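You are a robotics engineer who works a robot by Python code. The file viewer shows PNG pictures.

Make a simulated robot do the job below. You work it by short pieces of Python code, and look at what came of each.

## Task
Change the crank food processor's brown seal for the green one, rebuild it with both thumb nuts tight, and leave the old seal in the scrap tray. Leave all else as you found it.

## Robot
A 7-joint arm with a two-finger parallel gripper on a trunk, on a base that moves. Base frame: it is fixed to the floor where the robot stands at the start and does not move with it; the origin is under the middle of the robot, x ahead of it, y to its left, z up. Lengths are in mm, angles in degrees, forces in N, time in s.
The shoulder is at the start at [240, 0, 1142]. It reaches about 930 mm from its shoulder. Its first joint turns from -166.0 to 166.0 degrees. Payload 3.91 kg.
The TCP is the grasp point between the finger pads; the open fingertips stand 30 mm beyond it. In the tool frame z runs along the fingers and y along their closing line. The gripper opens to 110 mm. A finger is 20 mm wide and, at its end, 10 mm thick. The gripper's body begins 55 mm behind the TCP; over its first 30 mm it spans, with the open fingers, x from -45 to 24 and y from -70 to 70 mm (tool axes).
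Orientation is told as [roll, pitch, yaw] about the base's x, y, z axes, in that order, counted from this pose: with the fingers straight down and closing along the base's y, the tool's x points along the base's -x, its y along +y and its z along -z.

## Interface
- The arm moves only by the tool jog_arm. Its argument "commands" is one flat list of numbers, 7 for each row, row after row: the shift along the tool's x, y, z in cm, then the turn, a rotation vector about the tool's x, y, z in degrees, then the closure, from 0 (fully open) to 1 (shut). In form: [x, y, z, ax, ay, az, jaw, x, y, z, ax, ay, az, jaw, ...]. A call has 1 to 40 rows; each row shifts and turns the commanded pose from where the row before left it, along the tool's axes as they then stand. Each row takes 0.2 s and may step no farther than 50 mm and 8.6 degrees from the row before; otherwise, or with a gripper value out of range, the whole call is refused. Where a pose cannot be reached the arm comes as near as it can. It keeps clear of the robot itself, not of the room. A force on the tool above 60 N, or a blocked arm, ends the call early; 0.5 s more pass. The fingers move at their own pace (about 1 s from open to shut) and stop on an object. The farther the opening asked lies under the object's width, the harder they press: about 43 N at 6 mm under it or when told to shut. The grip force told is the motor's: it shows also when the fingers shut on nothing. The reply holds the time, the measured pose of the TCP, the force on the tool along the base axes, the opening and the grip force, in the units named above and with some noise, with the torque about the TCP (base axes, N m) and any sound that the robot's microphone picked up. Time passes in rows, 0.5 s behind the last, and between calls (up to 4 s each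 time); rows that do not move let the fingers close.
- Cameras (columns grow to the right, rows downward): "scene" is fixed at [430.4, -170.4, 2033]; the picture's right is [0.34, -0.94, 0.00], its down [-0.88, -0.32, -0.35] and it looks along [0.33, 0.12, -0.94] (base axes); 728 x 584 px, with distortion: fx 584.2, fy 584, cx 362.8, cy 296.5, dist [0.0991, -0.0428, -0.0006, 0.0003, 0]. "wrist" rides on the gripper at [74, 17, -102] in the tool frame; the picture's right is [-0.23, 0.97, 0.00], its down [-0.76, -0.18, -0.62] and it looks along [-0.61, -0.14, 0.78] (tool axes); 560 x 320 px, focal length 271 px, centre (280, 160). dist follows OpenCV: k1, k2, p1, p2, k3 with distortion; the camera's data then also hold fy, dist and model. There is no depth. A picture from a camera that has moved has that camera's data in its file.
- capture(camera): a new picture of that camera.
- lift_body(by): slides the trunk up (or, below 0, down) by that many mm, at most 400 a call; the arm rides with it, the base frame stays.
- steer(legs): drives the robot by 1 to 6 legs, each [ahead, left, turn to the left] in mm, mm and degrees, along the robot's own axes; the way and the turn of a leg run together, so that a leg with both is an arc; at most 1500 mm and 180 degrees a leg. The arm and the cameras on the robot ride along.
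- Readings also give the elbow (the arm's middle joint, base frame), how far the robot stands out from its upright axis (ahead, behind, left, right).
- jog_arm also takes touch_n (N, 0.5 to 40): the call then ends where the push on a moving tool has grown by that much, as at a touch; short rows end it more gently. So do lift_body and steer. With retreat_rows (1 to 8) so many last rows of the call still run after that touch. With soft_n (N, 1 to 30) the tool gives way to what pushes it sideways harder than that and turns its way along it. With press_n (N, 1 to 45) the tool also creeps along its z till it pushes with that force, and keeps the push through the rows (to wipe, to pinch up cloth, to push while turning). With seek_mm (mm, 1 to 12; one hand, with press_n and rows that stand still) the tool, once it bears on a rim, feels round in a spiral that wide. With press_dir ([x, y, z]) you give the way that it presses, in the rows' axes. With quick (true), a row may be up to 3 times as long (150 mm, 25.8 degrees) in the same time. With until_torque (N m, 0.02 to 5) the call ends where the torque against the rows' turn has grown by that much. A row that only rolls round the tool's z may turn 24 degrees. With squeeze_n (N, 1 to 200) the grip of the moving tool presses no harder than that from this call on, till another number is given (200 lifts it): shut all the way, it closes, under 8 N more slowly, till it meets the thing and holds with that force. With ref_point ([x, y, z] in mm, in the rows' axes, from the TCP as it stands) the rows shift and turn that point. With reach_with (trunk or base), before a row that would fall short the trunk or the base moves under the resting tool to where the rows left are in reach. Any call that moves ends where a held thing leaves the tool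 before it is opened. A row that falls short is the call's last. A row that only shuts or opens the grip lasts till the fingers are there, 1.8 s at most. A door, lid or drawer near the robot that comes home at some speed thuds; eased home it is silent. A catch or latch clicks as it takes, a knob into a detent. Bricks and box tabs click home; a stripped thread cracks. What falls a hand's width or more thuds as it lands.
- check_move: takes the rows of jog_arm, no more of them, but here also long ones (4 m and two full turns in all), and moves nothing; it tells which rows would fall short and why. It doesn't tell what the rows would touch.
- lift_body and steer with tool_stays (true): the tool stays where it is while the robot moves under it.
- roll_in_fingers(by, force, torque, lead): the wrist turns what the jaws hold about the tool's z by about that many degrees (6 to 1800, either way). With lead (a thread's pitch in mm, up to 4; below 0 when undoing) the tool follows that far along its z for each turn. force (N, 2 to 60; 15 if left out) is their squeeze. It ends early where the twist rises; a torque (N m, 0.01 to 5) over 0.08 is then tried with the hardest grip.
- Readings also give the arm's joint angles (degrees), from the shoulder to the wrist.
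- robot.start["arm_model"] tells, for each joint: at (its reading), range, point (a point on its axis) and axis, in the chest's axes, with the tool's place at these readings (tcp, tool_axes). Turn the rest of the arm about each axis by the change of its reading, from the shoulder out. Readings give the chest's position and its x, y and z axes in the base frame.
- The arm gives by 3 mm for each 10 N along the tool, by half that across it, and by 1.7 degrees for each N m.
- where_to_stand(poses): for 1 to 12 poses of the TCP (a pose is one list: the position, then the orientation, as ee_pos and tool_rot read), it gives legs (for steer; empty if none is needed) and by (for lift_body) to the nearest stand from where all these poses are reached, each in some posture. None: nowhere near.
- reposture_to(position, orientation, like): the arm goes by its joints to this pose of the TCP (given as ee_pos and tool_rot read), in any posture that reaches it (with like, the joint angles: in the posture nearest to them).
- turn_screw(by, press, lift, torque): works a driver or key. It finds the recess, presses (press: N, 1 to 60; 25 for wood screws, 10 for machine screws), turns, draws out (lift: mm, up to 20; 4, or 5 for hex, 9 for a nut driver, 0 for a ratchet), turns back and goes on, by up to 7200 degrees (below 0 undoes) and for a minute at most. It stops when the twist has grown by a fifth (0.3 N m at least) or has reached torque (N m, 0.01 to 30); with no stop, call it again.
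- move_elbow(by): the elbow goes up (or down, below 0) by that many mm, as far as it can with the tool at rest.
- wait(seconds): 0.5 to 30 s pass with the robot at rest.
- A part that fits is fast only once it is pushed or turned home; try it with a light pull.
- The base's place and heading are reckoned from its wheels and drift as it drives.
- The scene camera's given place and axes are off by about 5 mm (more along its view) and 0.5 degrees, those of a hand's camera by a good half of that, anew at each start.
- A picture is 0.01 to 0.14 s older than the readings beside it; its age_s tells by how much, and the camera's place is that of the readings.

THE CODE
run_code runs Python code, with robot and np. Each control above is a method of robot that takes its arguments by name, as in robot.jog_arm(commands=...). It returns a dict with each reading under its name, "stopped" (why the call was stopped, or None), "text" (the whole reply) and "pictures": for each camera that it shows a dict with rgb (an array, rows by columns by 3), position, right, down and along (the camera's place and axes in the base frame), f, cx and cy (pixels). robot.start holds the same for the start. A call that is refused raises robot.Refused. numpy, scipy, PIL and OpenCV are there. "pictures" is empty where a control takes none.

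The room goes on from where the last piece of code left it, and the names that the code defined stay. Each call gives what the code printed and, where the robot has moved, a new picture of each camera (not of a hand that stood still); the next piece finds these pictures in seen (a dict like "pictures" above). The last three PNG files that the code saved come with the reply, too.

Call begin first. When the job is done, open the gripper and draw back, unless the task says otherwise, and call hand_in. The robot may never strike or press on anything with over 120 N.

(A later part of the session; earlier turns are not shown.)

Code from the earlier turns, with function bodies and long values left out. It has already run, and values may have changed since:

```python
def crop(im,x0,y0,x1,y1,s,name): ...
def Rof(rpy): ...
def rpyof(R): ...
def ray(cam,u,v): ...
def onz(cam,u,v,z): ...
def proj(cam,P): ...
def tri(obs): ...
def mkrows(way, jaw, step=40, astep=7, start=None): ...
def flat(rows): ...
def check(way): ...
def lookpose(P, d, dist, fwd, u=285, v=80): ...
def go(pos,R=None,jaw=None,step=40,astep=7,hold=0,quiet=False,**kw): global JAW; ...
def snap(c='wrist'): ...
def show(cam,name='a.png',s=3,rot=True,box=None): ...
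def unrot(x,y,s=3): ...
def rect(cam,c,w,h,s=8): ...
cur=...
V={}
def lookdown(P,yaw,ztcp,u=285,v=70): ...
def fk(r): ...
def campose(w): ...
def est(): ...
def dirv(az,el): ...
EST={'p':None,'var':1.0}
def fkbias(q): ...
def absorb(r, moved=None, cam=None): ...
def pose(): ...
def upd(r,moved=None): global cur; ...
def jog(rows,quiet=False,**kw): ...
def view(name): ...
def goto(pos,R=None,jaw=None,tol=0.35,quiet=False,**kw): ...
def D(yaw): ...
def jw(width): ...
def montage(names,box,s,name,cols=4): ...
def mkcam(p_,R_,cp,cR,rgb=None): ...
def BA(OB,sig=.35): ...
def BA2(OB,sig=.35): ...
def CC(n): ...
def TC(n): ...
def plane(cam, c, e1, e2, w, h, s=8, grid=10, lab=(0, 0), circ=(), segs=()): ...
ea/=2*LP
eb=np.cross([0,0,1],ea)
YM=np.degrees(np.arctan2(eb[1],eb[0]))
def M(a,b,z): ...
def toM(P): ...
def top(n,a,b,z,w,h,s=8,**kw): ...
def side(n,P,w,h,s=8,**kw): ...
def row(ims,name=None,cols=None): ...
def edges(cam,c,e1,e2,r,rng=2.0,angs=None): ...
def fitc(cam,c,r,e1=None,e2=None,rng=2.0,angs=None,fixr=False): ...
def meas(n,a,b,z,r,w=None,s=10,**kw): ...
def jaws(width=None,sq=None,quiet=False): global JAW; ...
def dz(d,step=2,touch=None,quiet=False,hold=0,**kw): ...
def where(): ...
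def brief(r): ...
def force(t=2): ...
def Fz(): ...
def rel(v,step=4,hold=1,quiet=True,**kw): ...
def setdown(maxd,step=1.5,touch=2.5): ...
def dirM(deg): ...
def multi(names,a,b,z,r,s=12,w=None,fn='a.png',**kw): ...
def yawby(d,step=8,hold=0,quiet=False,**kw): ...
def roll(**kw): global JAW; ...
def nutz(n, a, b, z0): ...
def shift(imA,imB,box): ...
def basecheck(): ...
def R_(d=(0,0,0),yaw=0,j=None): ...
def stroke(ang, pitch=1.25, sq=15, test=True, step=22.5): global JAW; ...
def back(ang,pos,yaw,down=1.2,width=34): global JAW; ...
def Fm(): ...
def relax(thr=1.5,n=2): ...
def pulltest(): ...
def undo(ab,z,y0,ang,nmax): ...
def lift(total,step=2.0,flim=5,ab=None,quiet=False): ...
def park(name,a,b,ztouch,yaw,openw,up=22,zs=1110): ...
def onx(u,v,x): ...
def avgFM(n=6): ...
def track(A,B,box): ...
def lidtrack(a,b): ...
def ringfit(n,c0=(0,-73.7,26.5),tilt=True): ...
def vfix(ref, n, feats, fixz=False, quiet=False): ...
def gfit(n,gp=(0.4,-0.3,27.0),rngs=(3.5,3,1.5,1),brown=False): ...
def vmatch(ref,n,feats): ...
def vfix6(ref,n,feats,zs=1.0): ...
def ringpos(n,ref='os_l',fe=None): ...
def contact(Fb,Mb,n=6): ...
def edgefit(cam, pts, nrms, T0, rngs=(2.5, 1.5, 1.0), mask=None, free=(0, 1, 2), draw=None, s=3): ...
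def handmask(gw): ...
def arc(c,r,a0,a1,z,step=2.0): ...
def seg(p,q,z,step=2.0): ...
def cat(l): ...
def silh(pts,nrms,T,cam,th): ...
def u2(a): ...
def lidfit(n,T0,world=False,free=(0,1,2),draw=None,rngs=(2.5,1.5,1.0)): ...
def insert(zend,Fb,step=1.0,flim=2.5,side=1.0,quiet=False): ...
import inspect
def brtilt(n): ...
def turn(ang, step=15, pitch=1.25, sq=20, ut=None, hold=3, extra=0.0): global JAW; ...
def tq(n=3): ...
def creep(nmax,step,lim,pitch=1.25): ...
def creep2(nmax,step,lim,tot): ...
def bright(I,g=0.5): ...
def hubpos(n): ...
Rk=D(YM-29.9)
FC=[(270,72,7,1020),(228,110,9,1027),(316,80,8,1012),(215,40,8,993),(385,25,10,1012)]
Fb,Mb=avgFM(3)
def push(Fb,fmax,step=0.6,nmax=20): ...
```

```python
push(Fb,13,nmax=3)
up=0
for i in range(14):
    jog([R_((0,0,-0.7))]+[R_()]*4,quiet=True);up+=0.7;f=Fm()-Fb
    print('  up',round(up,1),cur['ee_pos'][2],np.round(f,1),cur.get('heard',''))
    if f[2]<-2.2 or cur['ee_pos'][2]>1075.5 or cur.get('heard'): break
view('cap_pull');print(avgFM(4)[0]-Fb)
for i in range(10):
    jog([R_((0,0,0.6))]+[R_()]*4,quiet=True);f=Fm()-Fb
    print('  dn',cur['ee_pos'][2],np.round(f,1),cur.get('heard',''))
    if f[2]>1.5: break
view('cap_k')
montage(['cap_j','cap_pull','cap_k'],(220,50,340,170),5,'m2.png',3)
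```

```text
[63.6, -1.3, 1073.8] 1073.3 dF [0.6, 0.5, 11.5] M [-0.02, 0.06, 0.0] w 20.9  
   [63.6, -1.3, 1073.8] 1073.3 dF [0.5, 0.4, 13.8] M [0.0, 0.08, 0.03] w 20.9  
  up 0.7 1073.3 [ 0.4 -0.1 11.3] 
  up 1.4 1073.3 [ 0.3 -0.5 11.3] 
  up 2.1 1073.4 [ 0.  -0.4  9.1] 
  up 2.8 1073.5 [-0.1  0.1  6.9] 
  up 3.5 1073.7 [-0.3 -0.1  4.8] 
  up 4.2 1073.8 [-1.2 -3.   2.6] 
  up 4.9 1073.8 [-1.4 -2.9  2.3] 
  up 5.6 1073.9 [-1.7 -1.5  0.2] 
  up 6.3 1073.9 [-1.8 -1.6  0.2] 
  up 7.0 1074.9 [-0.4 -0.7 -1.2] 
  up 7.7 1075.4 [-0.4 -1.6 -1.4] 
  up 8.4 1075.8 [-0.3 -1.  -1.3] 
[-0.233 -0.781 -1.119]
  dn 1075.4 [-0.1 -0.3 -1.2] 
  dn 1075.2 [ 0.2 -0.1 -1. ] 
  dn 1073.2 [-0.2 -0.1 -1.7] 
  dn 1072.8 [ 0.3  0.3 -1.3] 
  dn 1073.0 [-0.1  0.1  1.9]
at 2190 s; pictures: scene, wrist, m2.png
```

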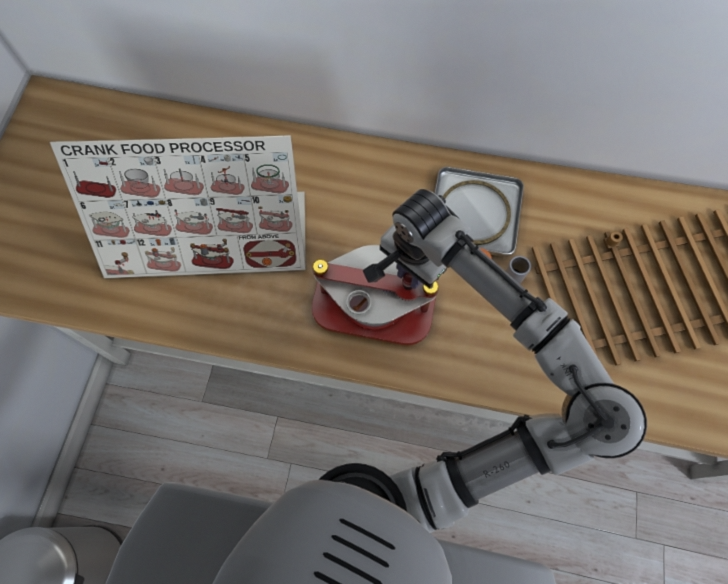

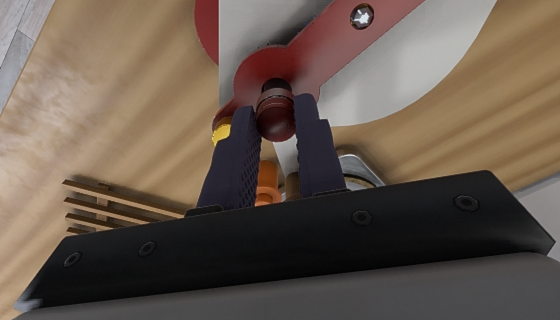

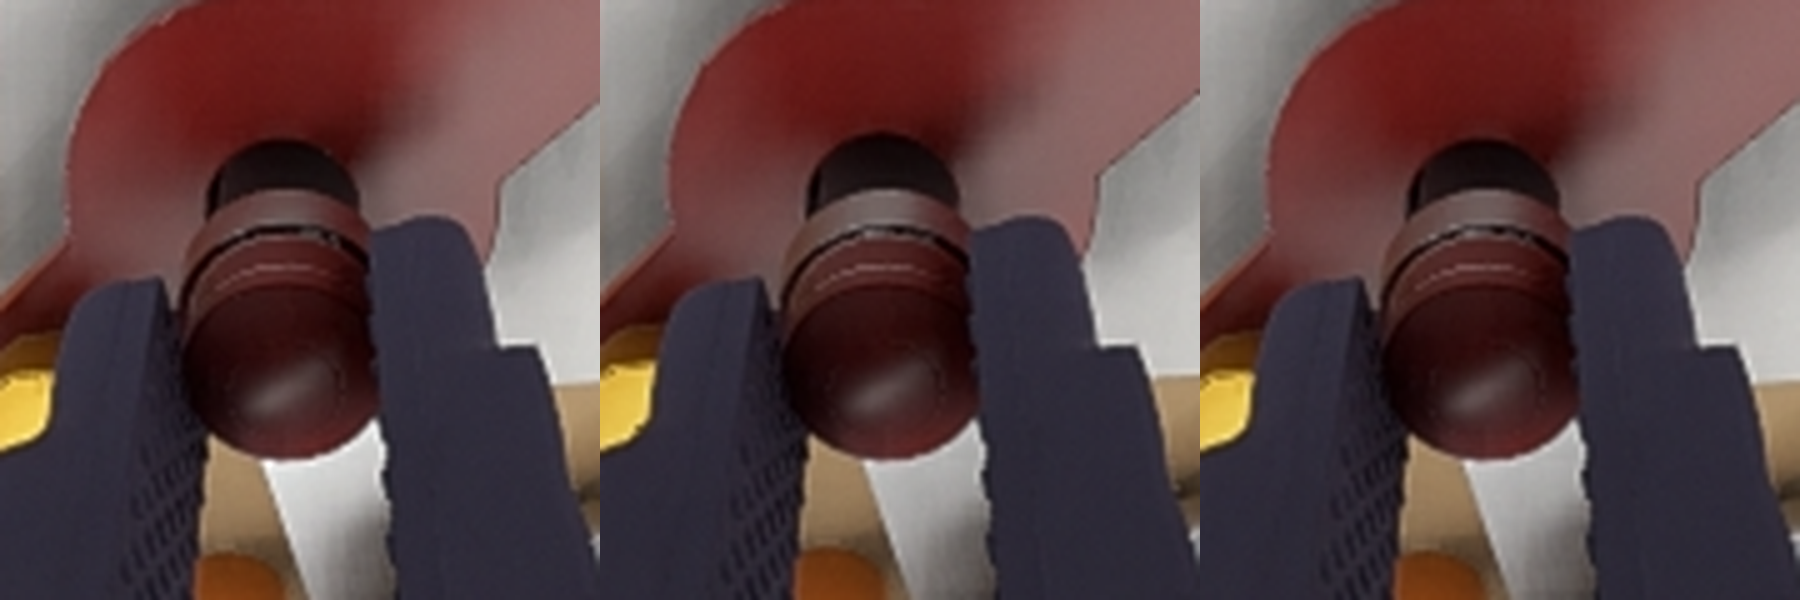

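```python
jaws(40)
view('cap_rel')
dz(70,step=10,quiet=True)
Rt=D(YM)
go(M(279.7,115.3,1145),Rt,jaw=jw(53),quiet=True)
goto(M(279.7,115.3,1020),Rt,quiet=True)
goto(M(279.7,115.3,991.4),Rt,step=8);view('tube_a')
m,I=meas('tube_a',280,115.3,939,21,s=10)
m2,I2=meas('pk_tube',280,115.3,939,21,s=10)
row([I,I2],'m.png')
montage(['cap3','cap_rel'],(220,50,340,170),5,'m2.png',2)
montage(['tu1','tu_g','tu_l'],(200,30,360,210),4,'m3.png',3)
```

```text
M [63.1, 0.0, 1073.5] rot [-0.1, 0.0, -20.5] F [-0.5, 1.0, -0.4] Fm [0.2, 0.07, 0.58] Mo [-0.02, 0.01, 0.01] w 39.5 gf 0.0  
M [279.9, 115.4, 991.4] rot [-0.1, 0.0, 9.3] F [0.5, -0.2, 0.1] Fm  Mo [-0.03, 0.0, 0.0] w 52.8 gf 0.0  
tube_a centre [279.8, 114.78, 939.0] r 20.89 res 0.09
pk_tube centre [280.55, 115.1, 939.0] r 20.92 res 0.08
at 2201 s; pictures: scene, wrist, m.png, m2.png, m3.png
```

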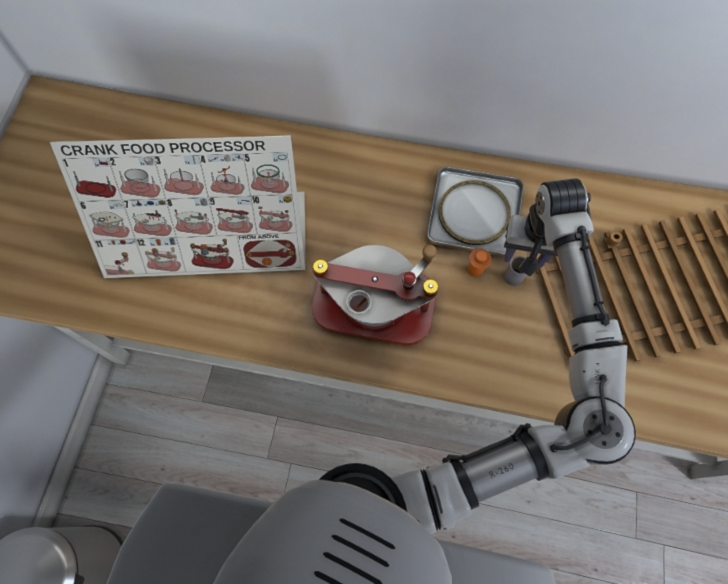

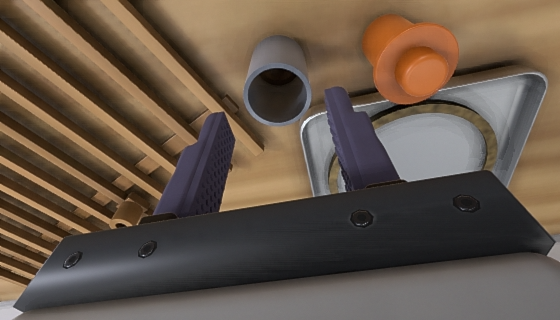

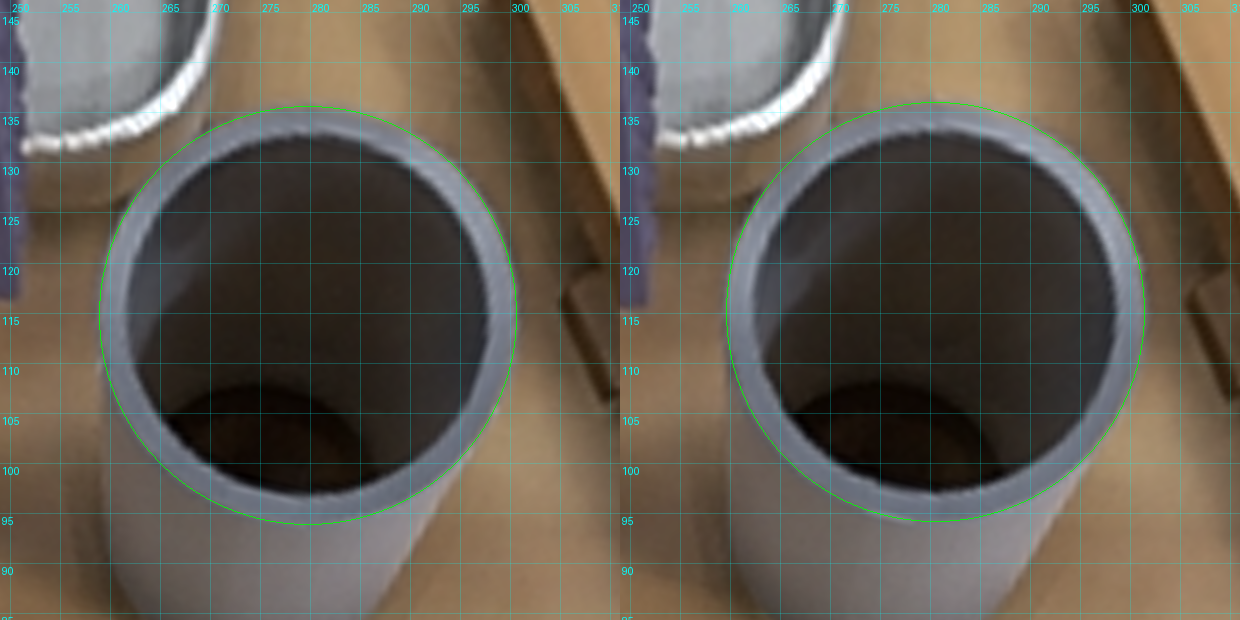

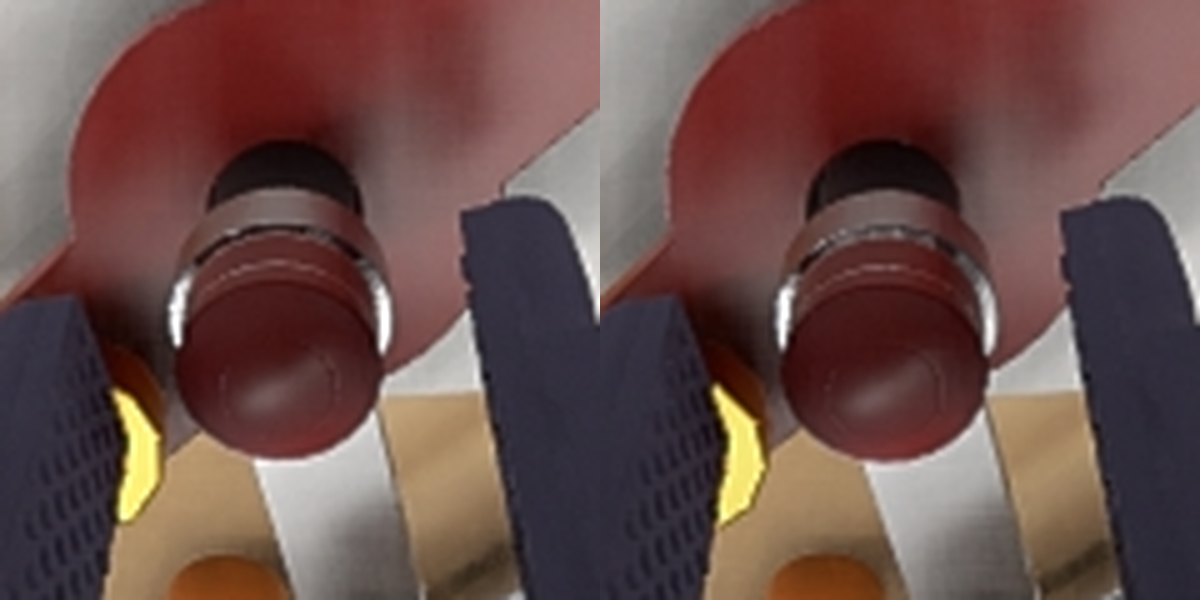

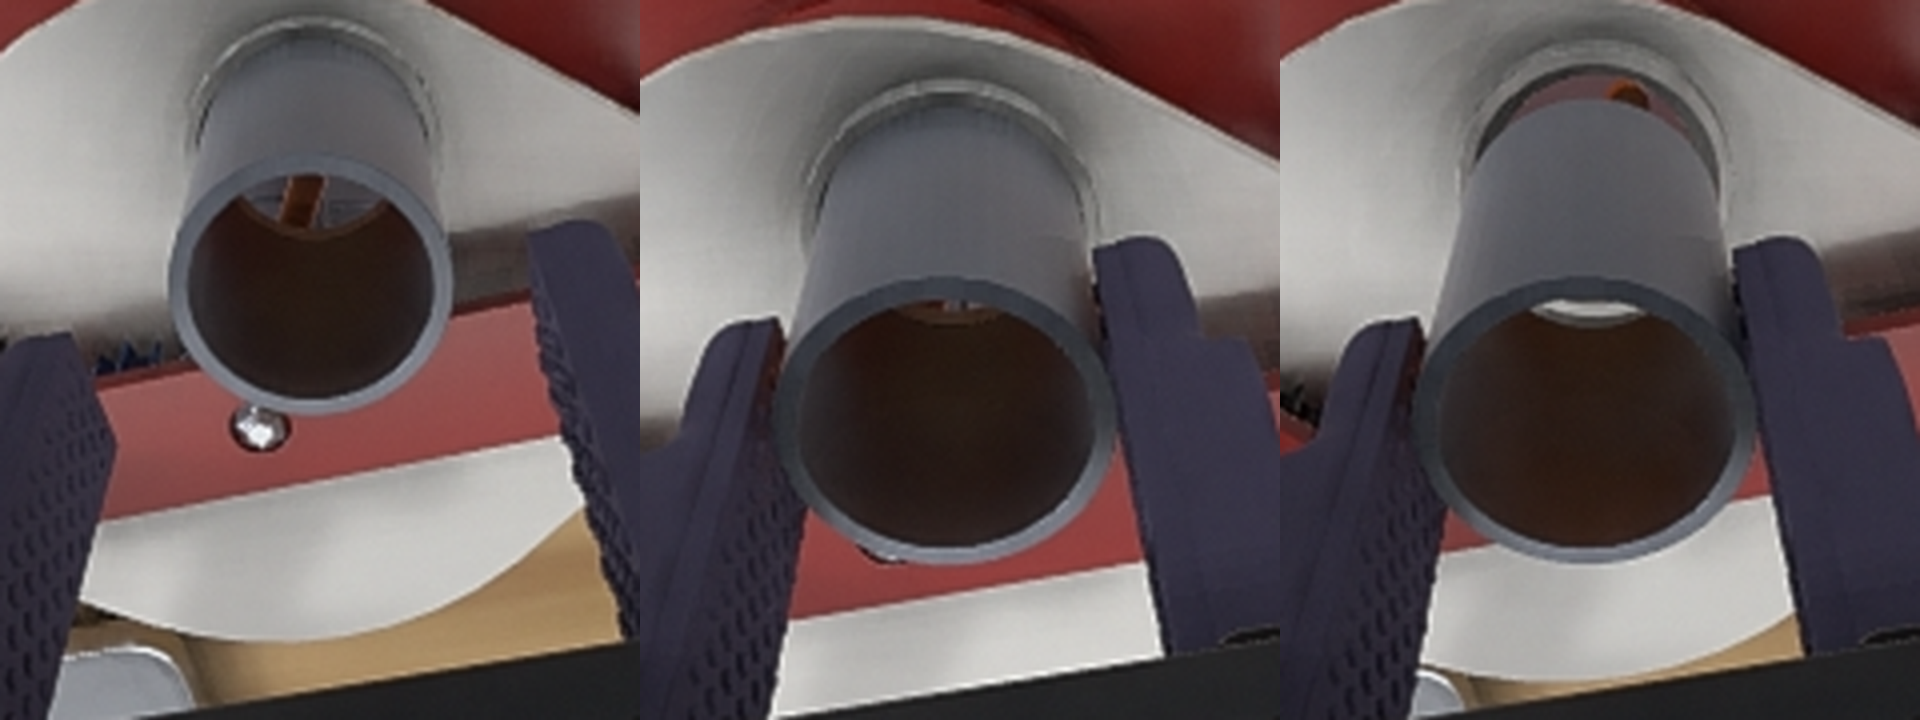

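```python
goto(M(279.9,115.0,960),Rt,step=8,quiet=True)
goto(M(279.9,115.0,947.2),Rt,step=3)
jaws(sq=35);view('tube_g')
dz(20,step=4,hold=2);view('tube_l')
go(M(280,115,1180),Rt,quiet=True)
go(M(150,-46,1180),Rt,quiet=True)
go(M(-21.75,-45.8,1180),Rt,quiet=True)
goto(M(-21.75,-45.8,1100),Rt,step=15,quiet=True)
goto(M(-21.75,-45.7,1080.3),Rt,step=5);view('tube_h')
montage(['tu_l','tube_l','tube_h'],(200,30,360,210),4,'m3.png',3)
print(track(V['tu_l']['rgb'],V['tube_h']['rgb'],(245,150,312,176)),track(V['tu_l']['rgb'],V['tube_h']['rgb'],(250,36,305,50)))
```

```text
M [279.8, 114.9, 947.5] rot [-0.1, -0.1, 9.2] F [0.3, 0.3, 0.1] Fm  Mo [0.01, 0.0, 0.0] w 52.8 gf 0.1  
M [279.7, 114.8, 947.6] rot [-0.1, -0.1, 9.2] F [0.7, -0.3, -0.5] Fm [0.1, 0.18, 0.14] Mo [-0.03, 0.01, -0.01] w 40.5 gf 33.0  
M [279.8, 115.1, 967.5] rot [-0.1, -0.1, 9.2] F [0.7, 1.2, -0.6] Fm [-0.4, 0.11, -0.57] Mo [-0.01, -0.03, 0.01] w 40.5 gf 32.9  
M [-21.8, -45.6, 1080.3] rot [-0.2, 0.2, 9.3] F [-0.2, -0.6, -0.4] Fm  Mo [-0.02, 0.01, -0.03] w 40.5 gf 33.2  
[0.07, -0.01] [-0.49, 0.84]
at 2219 s; pictures: scene, wrist, m3.png
```

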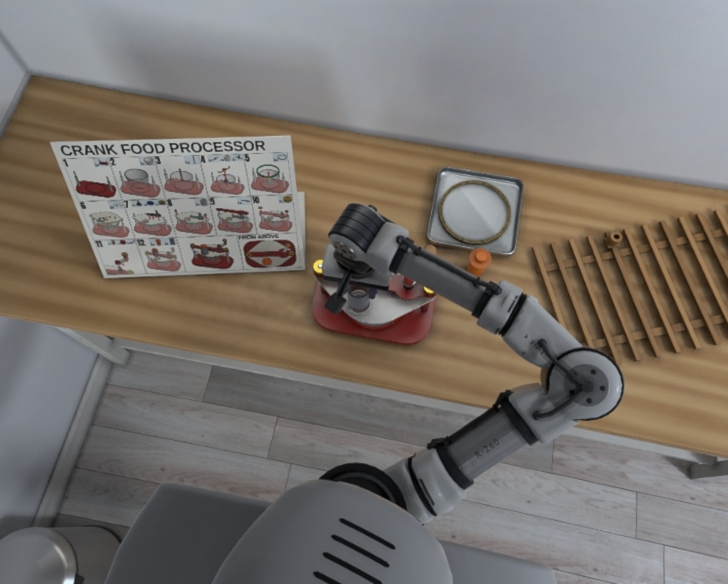

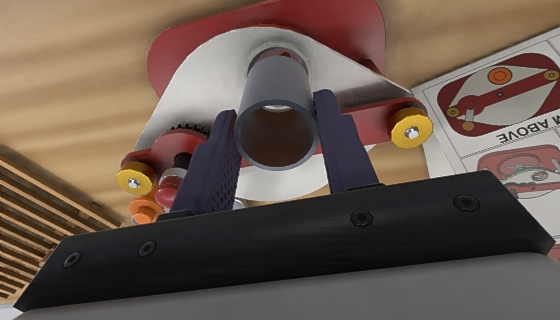

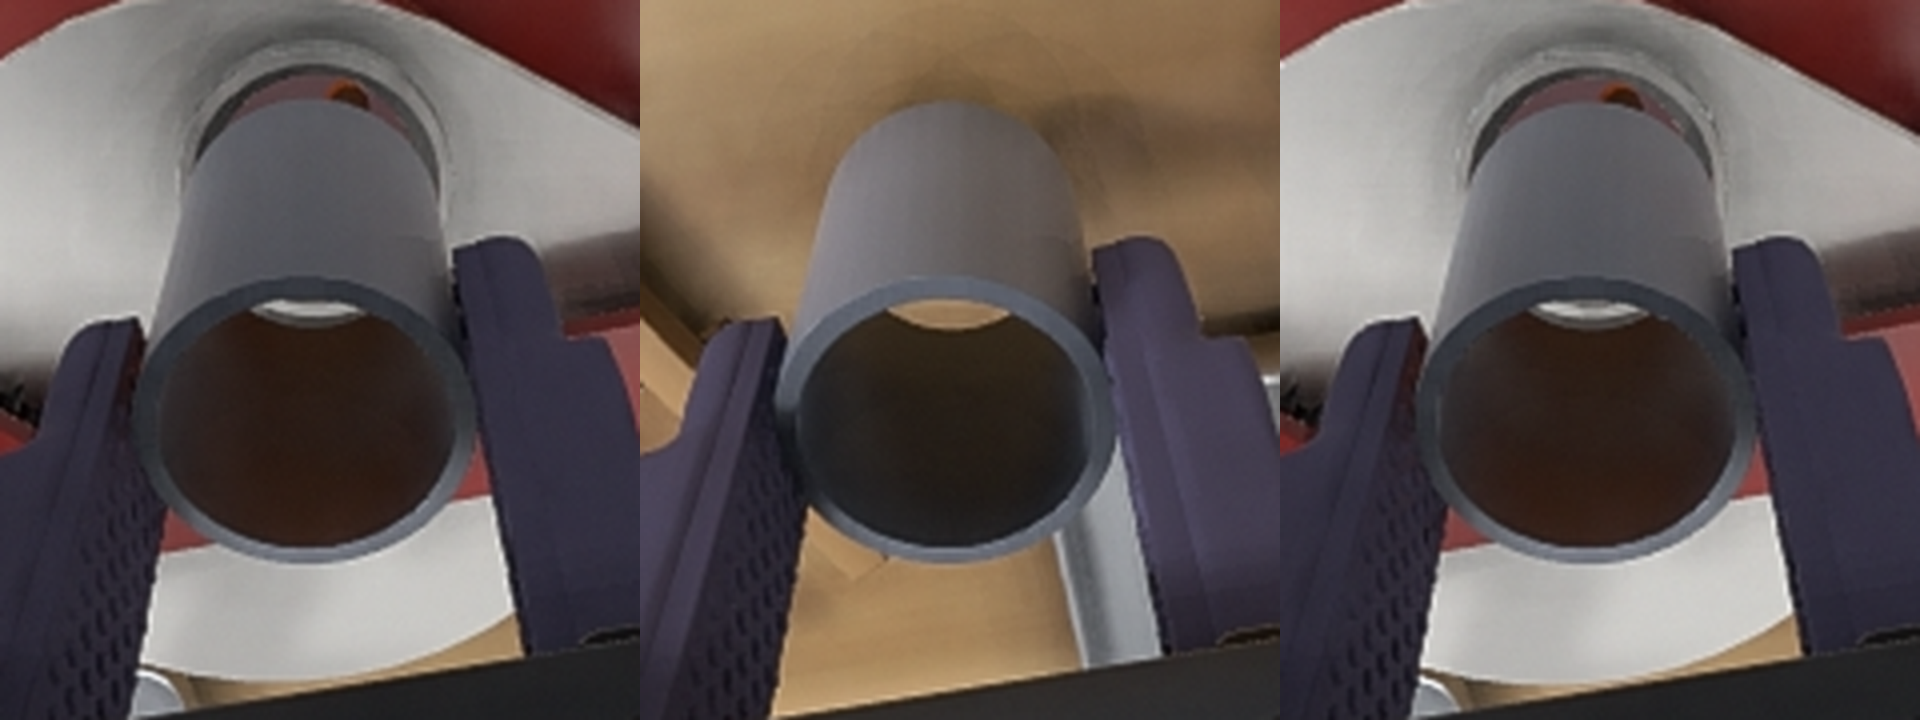

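```python
rel((0.35,0.2,-4),hold=1,quiet=True) if 'quiet' in inspect.signature(rel).parameters else rel((0.35,0.2,-4),hold=1)
dz(-8,step=2,hold=3);view('tube_h2')
Fb,Mb=avgFM(3)
ok=insert(1059.5,Fb,step=0.8,flim=2.5,side=1.0)
view('tube_i')
montage(['tu_g','tube_h2','tube_i'],(200,30,360,210),4,'m3.png',3)
```

```text
M [-21.8, -45.2, 1068.4] rot [-0.2, 0.2, 9.3] F [0.2, -1.3, -0.5] Fm [-0.19, 0.05, -0.17] Mo [0.03, 0.03, 0.01] w 40.5 gf 32.9  
   [-22.0, -45.1, 1067.8] [-0.2, 0.2, 9.3] dF [0.3, 0.2, -0.2] M [0.01, 0.0, 0.01]  
   [-21.8, -45.0, 1066.8] [-0.2, 0.2, 9.3] dF [0.1, 0.3, -0.1] M [-0.02, -0.02, 0.01]  
   [-21.8, -45.2, 1065.9] [-0.2, 0.2, 9.3] dF [0.2, -0.1, 0.0] M [0.02, 0.01, 0.0]  
   [-21.8, -45.3, 1064.9] [-0.2, 0.2, 9.3] dF [-0.2, 0.2, 0.1] M [0.01, -0.01, 0.0]  
   [-21.7, -45.6, 1063.8] [-0.2, 0.2, 9.3] dF [0.1, 0.0, -0.2] M [-0.05, -0.01, 0.0]  
   [-21.6, -45.9, 1063.1] [-0.2, 0.2, 9.3] dF [0.1, 0.1, 0.2] M [0.03, 0.04, -0.05]  
   [-21.6, -45.6, 1062.3] [-0.2, 0.2, 9.3] dF [-0.1, 0.2, 0.1] M [0.01, -0.01, 0.0]  
   [-21.6, -45.7, 1061.8] [-0.2, 0.2, 9.3] dF [-0.1, 0.0, 0.0] M [-0.01, 0.0, 0.0]  
   [-21.6, -45.4, 1061.1] [-0.2, 0.2, 9.3] dF [-0.1, 0.2, -0.3] M [0.02, -0.01, -0.03]  
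   [-21.4, -45.8, 1061.1] [-0.2, 0.1, 9.3] dF [0.0, -2.7, 0.9] M [0.02, -0.05, -0.02] snap 
   [-21.2, -46.1, 1060.9] [0.1, 0.1, 9.3] dF [-3.0, -0.5, 2.8] M [0.0, -0.02, -0.03]
at 2235 s; pictures: scene, wrist, m3.png
```

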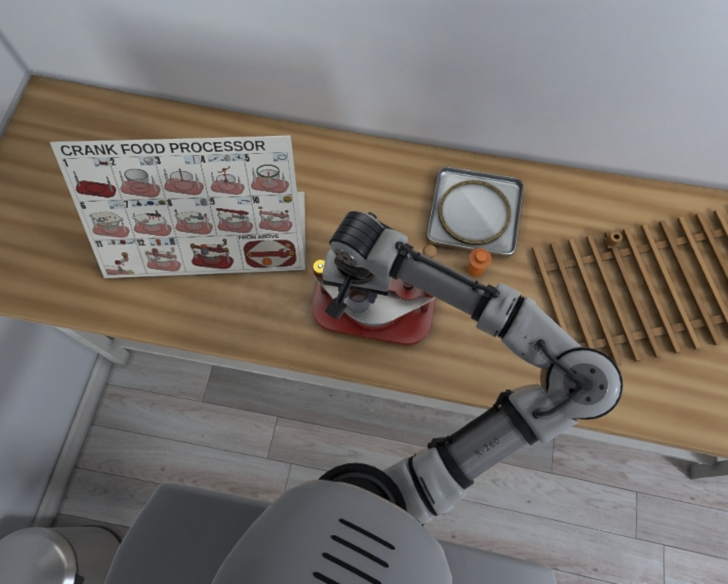

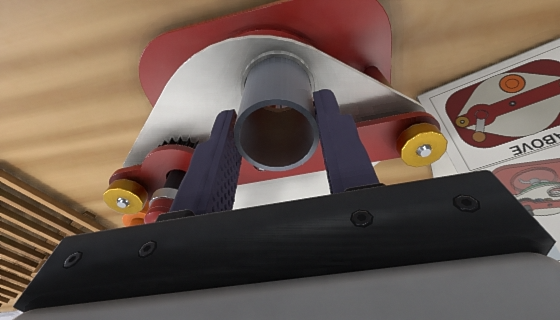

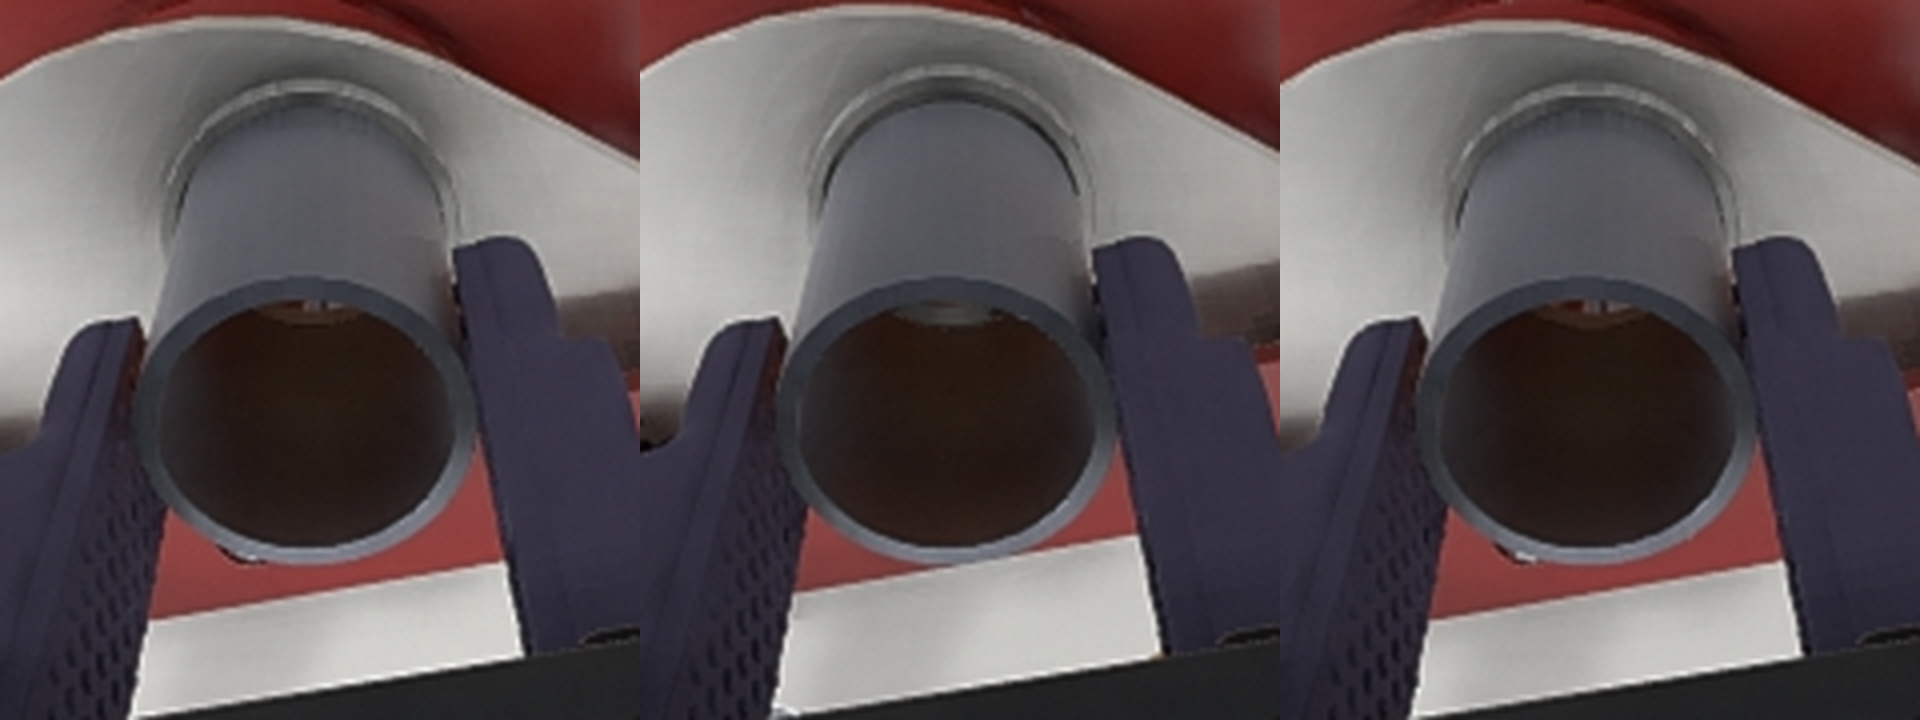

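```python
push(Fb,10,step=0.7,nmax=8)
up=0
for i in range(14):
    jog([R_((0,0,-0.6))]+[R_()]*4,quiet=True);up+=0.6;f=Fm()-Fb
    print('  up',round(up,1),cur['ee_pos'][2],np.round(f,1),cur.get('heard',''))
    if f[2]<-1.8 or cur['ee_pos'][2]>1062.5 or cur.get('heard'): break
view('tube_pull');print(avgFM(3)[0]-Fb)
for i in range(10):
    jog([R_((0,0,0.6))]+[R_()]*4,quiet=True);f=Fm()-Fb
    print('  dn',cur['ee_pos'][2],np.round(f,1),cur.get('heard',''))
    if f[2]>1.5: break
view('tube_k')
montage(['tu_g','tube_pull','tube_k'],(200,30,360,210),4,'m3.png',3)
```

```text
[-21.4, -46.1, 1061.0] 1060.8 dF [-0.8, -0.2, 5.1] M [-0.04, 0.02, 0.03] w 40.5  
   [-21.3, -46.1, 1061.0] 1060.8 dF [-0.3, -0.4, 7.7] M [-0.09, 0.04, 0.0] w 40.5  
   [-22.3, -46.1, 1060.1] 1060.8 dF [0.1, -0.4, 9.9] M [-0.03, 0.1, 0.0] w 40.5  
   [-22.3, -46.1, 1060.1] 1060.8 dF [-0.3, -0.3, 10.0] M [-0.08, 0.01, -0.04] w 40.5  
   [-22.2, -46.0, 1060.2] 1060.8 dF [0.3, -0.1, 12.1] M [-0.06, 0.02, 0.0] w 40.5  
  up 0.6 1060.8 [-0.3 -0.4 12.2] 
  up 1.2 1060.8 [-0.1 -0.   9.7] 
  up 1.8 1060.8 [-0.2  0.1  7.3] 
  up 2.4 1060.8 [2.1 0.7 4.7] 
  up 3.0 1060.8 [0.1 0.6 2.8] 
  up 3.6 1060.8 [-0.1  0.4  3. ] 
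  up 4.2 1060.9 [0.3 0.3 0.6] 
  up 4.8 1060.9 [ 0.1 -0.1 -0. ] 
  up 5.4 1060.9 [ 0.1 -0.1 -0. ] 
  up 6.0 1060.9 [-0.1 -0.1 -2.7] 
[-0.33  0.03 -3.  ]
  dn 1060.9 [-0.6  0.  -2.6] 
  dn 1060.9 [-0.3 -0.2  0.2] 
  dn 1060.9 [-0.1 -0.2  0.5] 
  dn 1060.8 [-0.2  0.1  2.9]
at 2257 s; pictures: scene, wrist, m3.png
```

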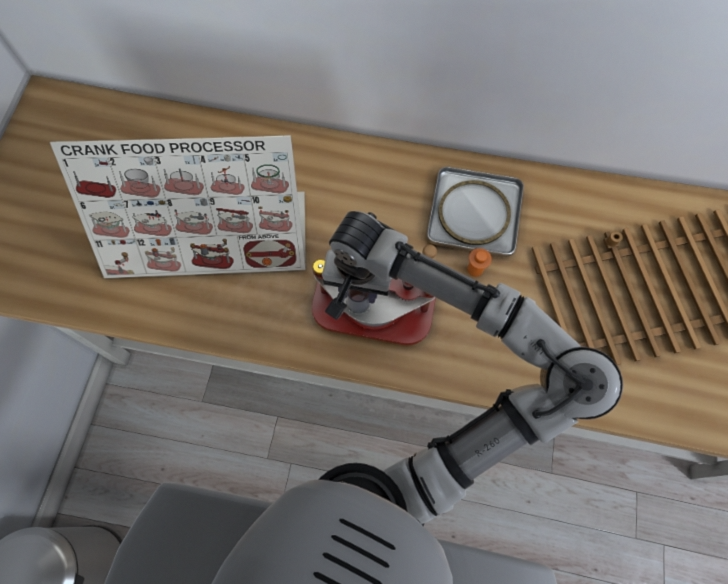

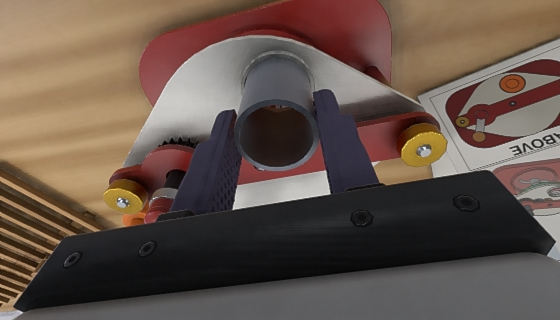

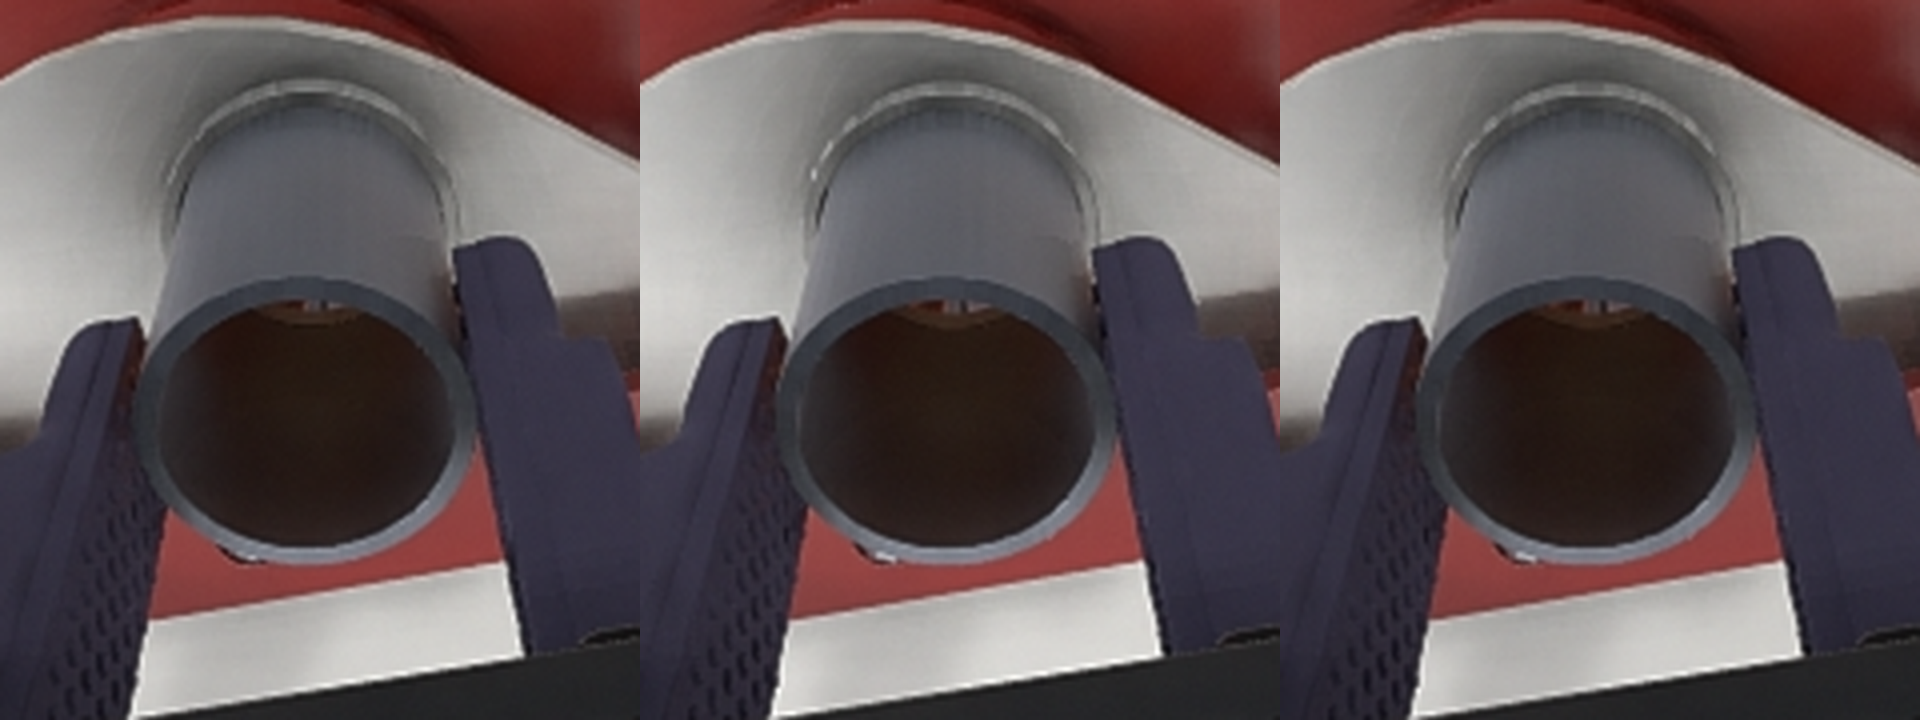

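```python
dz(0.8,hold=2,quiet=True)
jaws(56)
dz(35,step=6,hold=1)
goto(V['tu1']['p'],V['tu1']['R'],quiet=True);view('tu1b')
m,I=meas('tu1b',-21.7,-45.8,1052,21,s=8);m0,I0=meas('tu1',-21.7,-45.8,1052,21,s=8)
dz(55,step=15,quiet=True)
go(M(100,-46,1150),Rt,jaw=jw(40),quiet=True)
go(M(199.8,115.3,1150),Rt,quiet=True)
goto(M(199.8,115.3,1040),Rt,quiet=True)
goto(M(199.8,115.3,1010),Rt,step=8);view('pu_a')
m1,I1=meas('pu_a',199.8,115.3,943,21,s=8);m2,I2=meas('pk_pusher',199.8,115.3,943,21,s=8)
row([I,I0,I1,I2],'m.png',4)
montage(['pu_g','pu_l','pu_l2'],(200,0,360,200),4,'m3.png',3)
```

```text
M [-22.5, -46.4, 1059.9] rot [0.1, 0.1, 9.3] F [-0.3, 0.6, 0.5] Fm [-0.24, 0.03, 0.16] Mo [0.01, -0.04, -0.02] w 55.6 gf 0.1  
M [-23.3, -46.1, 1094.1] rot [0.0, 0.1, 9.3] F [0.0, -0.5, -0.8] Fm  Mo [0.0, -0.01, -0.03] w 55.6 gf 0.0  
tu1b centre [-22.69, -45.96, 1052.0] r 20.94 res 0.09
tu1 centre [-22.17, -46.75, 1052.0] r 20.93 res 0.10
M [200.2, 115.2, 1010.1] rot [-0.3, 0.0, 8.9] F [0.3, 0.4, 0.2] Fm  Mo [0.0, 0.01, -0.01] w 39.8 gf 0.1  
pu_a centre [198.22, 113.71, 943.0] r 22.44 res 0.13
pk_pusher centre [199.32, 113.51, 943.0] r 22.25 res 0.15
at 2271 s; pictures: scene, wrist, m.png, m3.png
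```

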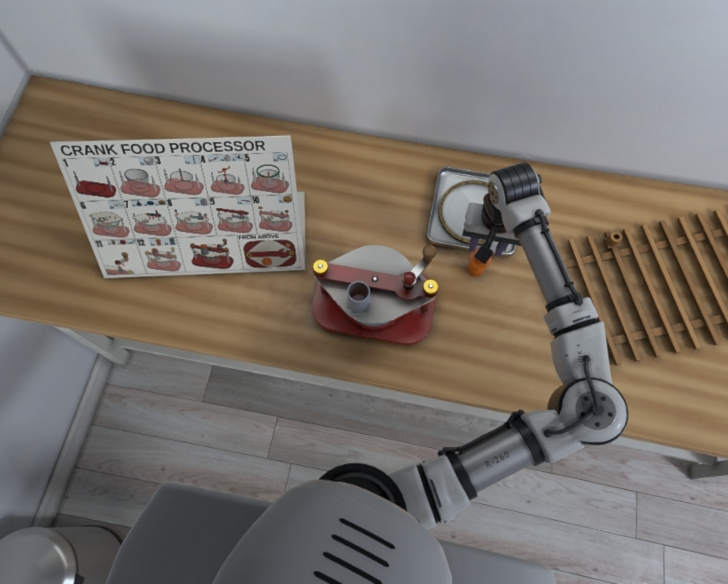

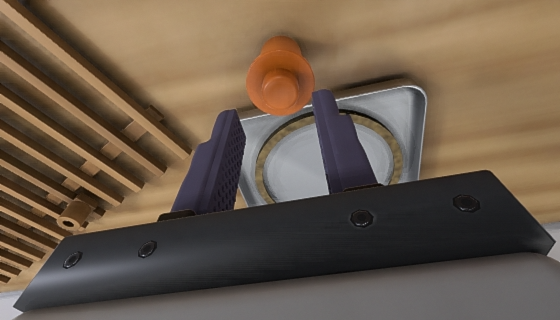

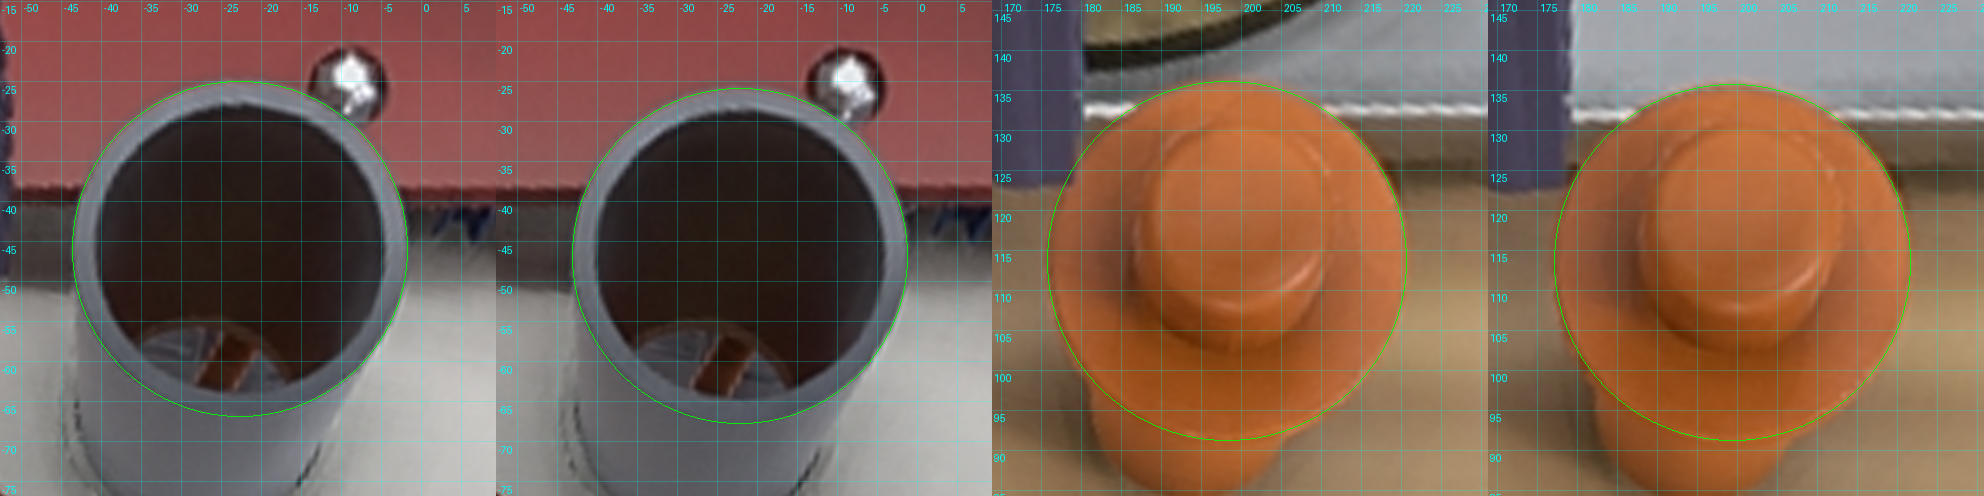

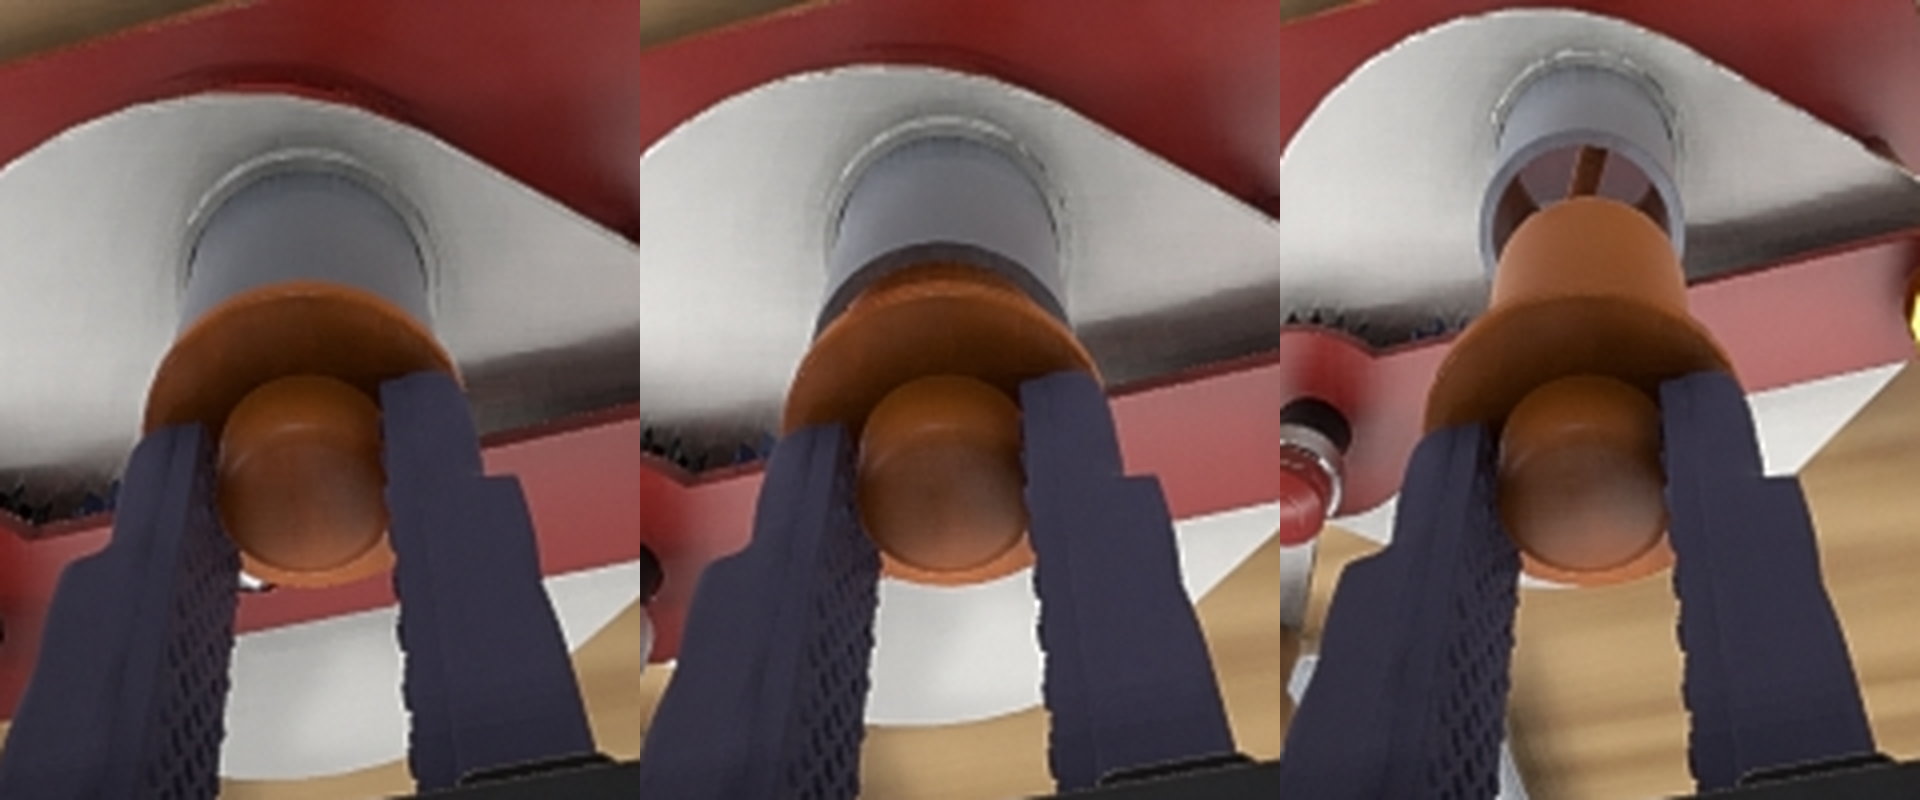

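```python
goto(M(199.1,115.3,985),Rt,step=8,quiet=True)
goto(M(199.1,115.3,971.3),Rt,step=3);view('pu_b')
jaws(sq=25);view('pu_g2')
dz(20,step=4,hold=2);view('pu_l3')
go(M(199,115,1200),Rt,quiet=True)
go(M(120,-46,1200),Rt,quiet=True)
go(M(-22,-45.7,1200),Rt,quiet=True)
goto(M(-22.2,-45.7,1172.7),Rt,step=8);view('pu_h0')
goto(M(-22.2,-45.7,1149),Rt,step=6);view('pu_h')
montage(['pu_l2','pu_h0','pu_h'],(200,0,360,200),4,'m3.png',3)
m,I=meas('pu_h',-22,-45.8,1052,21,s=10);I.save('m.png')
```

```text
M [199.0, 115.4, 971.4] rot [0.1, 0.1, 8.8] F [-0.8, 0.4, 0.7] Fm  Mo [0.04, -0.04, 0.0] w 39.8 gf 0.1  
M [198.8, 115.4, 971.4] rot [0.0, 0.0, 8.9] F [-0.8, -0.8, -0.2] Fm [0.01, -0.09, 0.11] Mo [0.0, -0.03, 0.0] w 22.6 gf 22.9  
M [199.4, 115.8, 991.0] rot [0.0, 0.0, 8.9] F [-0.6, 0.0, -0.3] Fm [-0.18, 0.1, -0.6] Mo [0.0, -0.03, -0.03] w 22.6 gf 23.3  
M [-22.3, -45.6, 1172.7] rot [-0.1, -0.1, 9.3] F [0.1, 0.5, -0.8] Fm  Mo [0.0, 0.01, 0.0] w 22.6 gf 22.2  
M [-22.4, -45.7, 1148.8] rot [-0.1, 0.0, 9.3] F [-0.4, 0.2, -0.5] Fm  Mo [0.02, 0.01, -0.03] w 22.6 gf 22.6  
pu_h centre [-23.24, -45.74, 1052.0] r 21.05 res 0.09
at 2289 s; pictures: scene, wrist, m3.png, m.png
```

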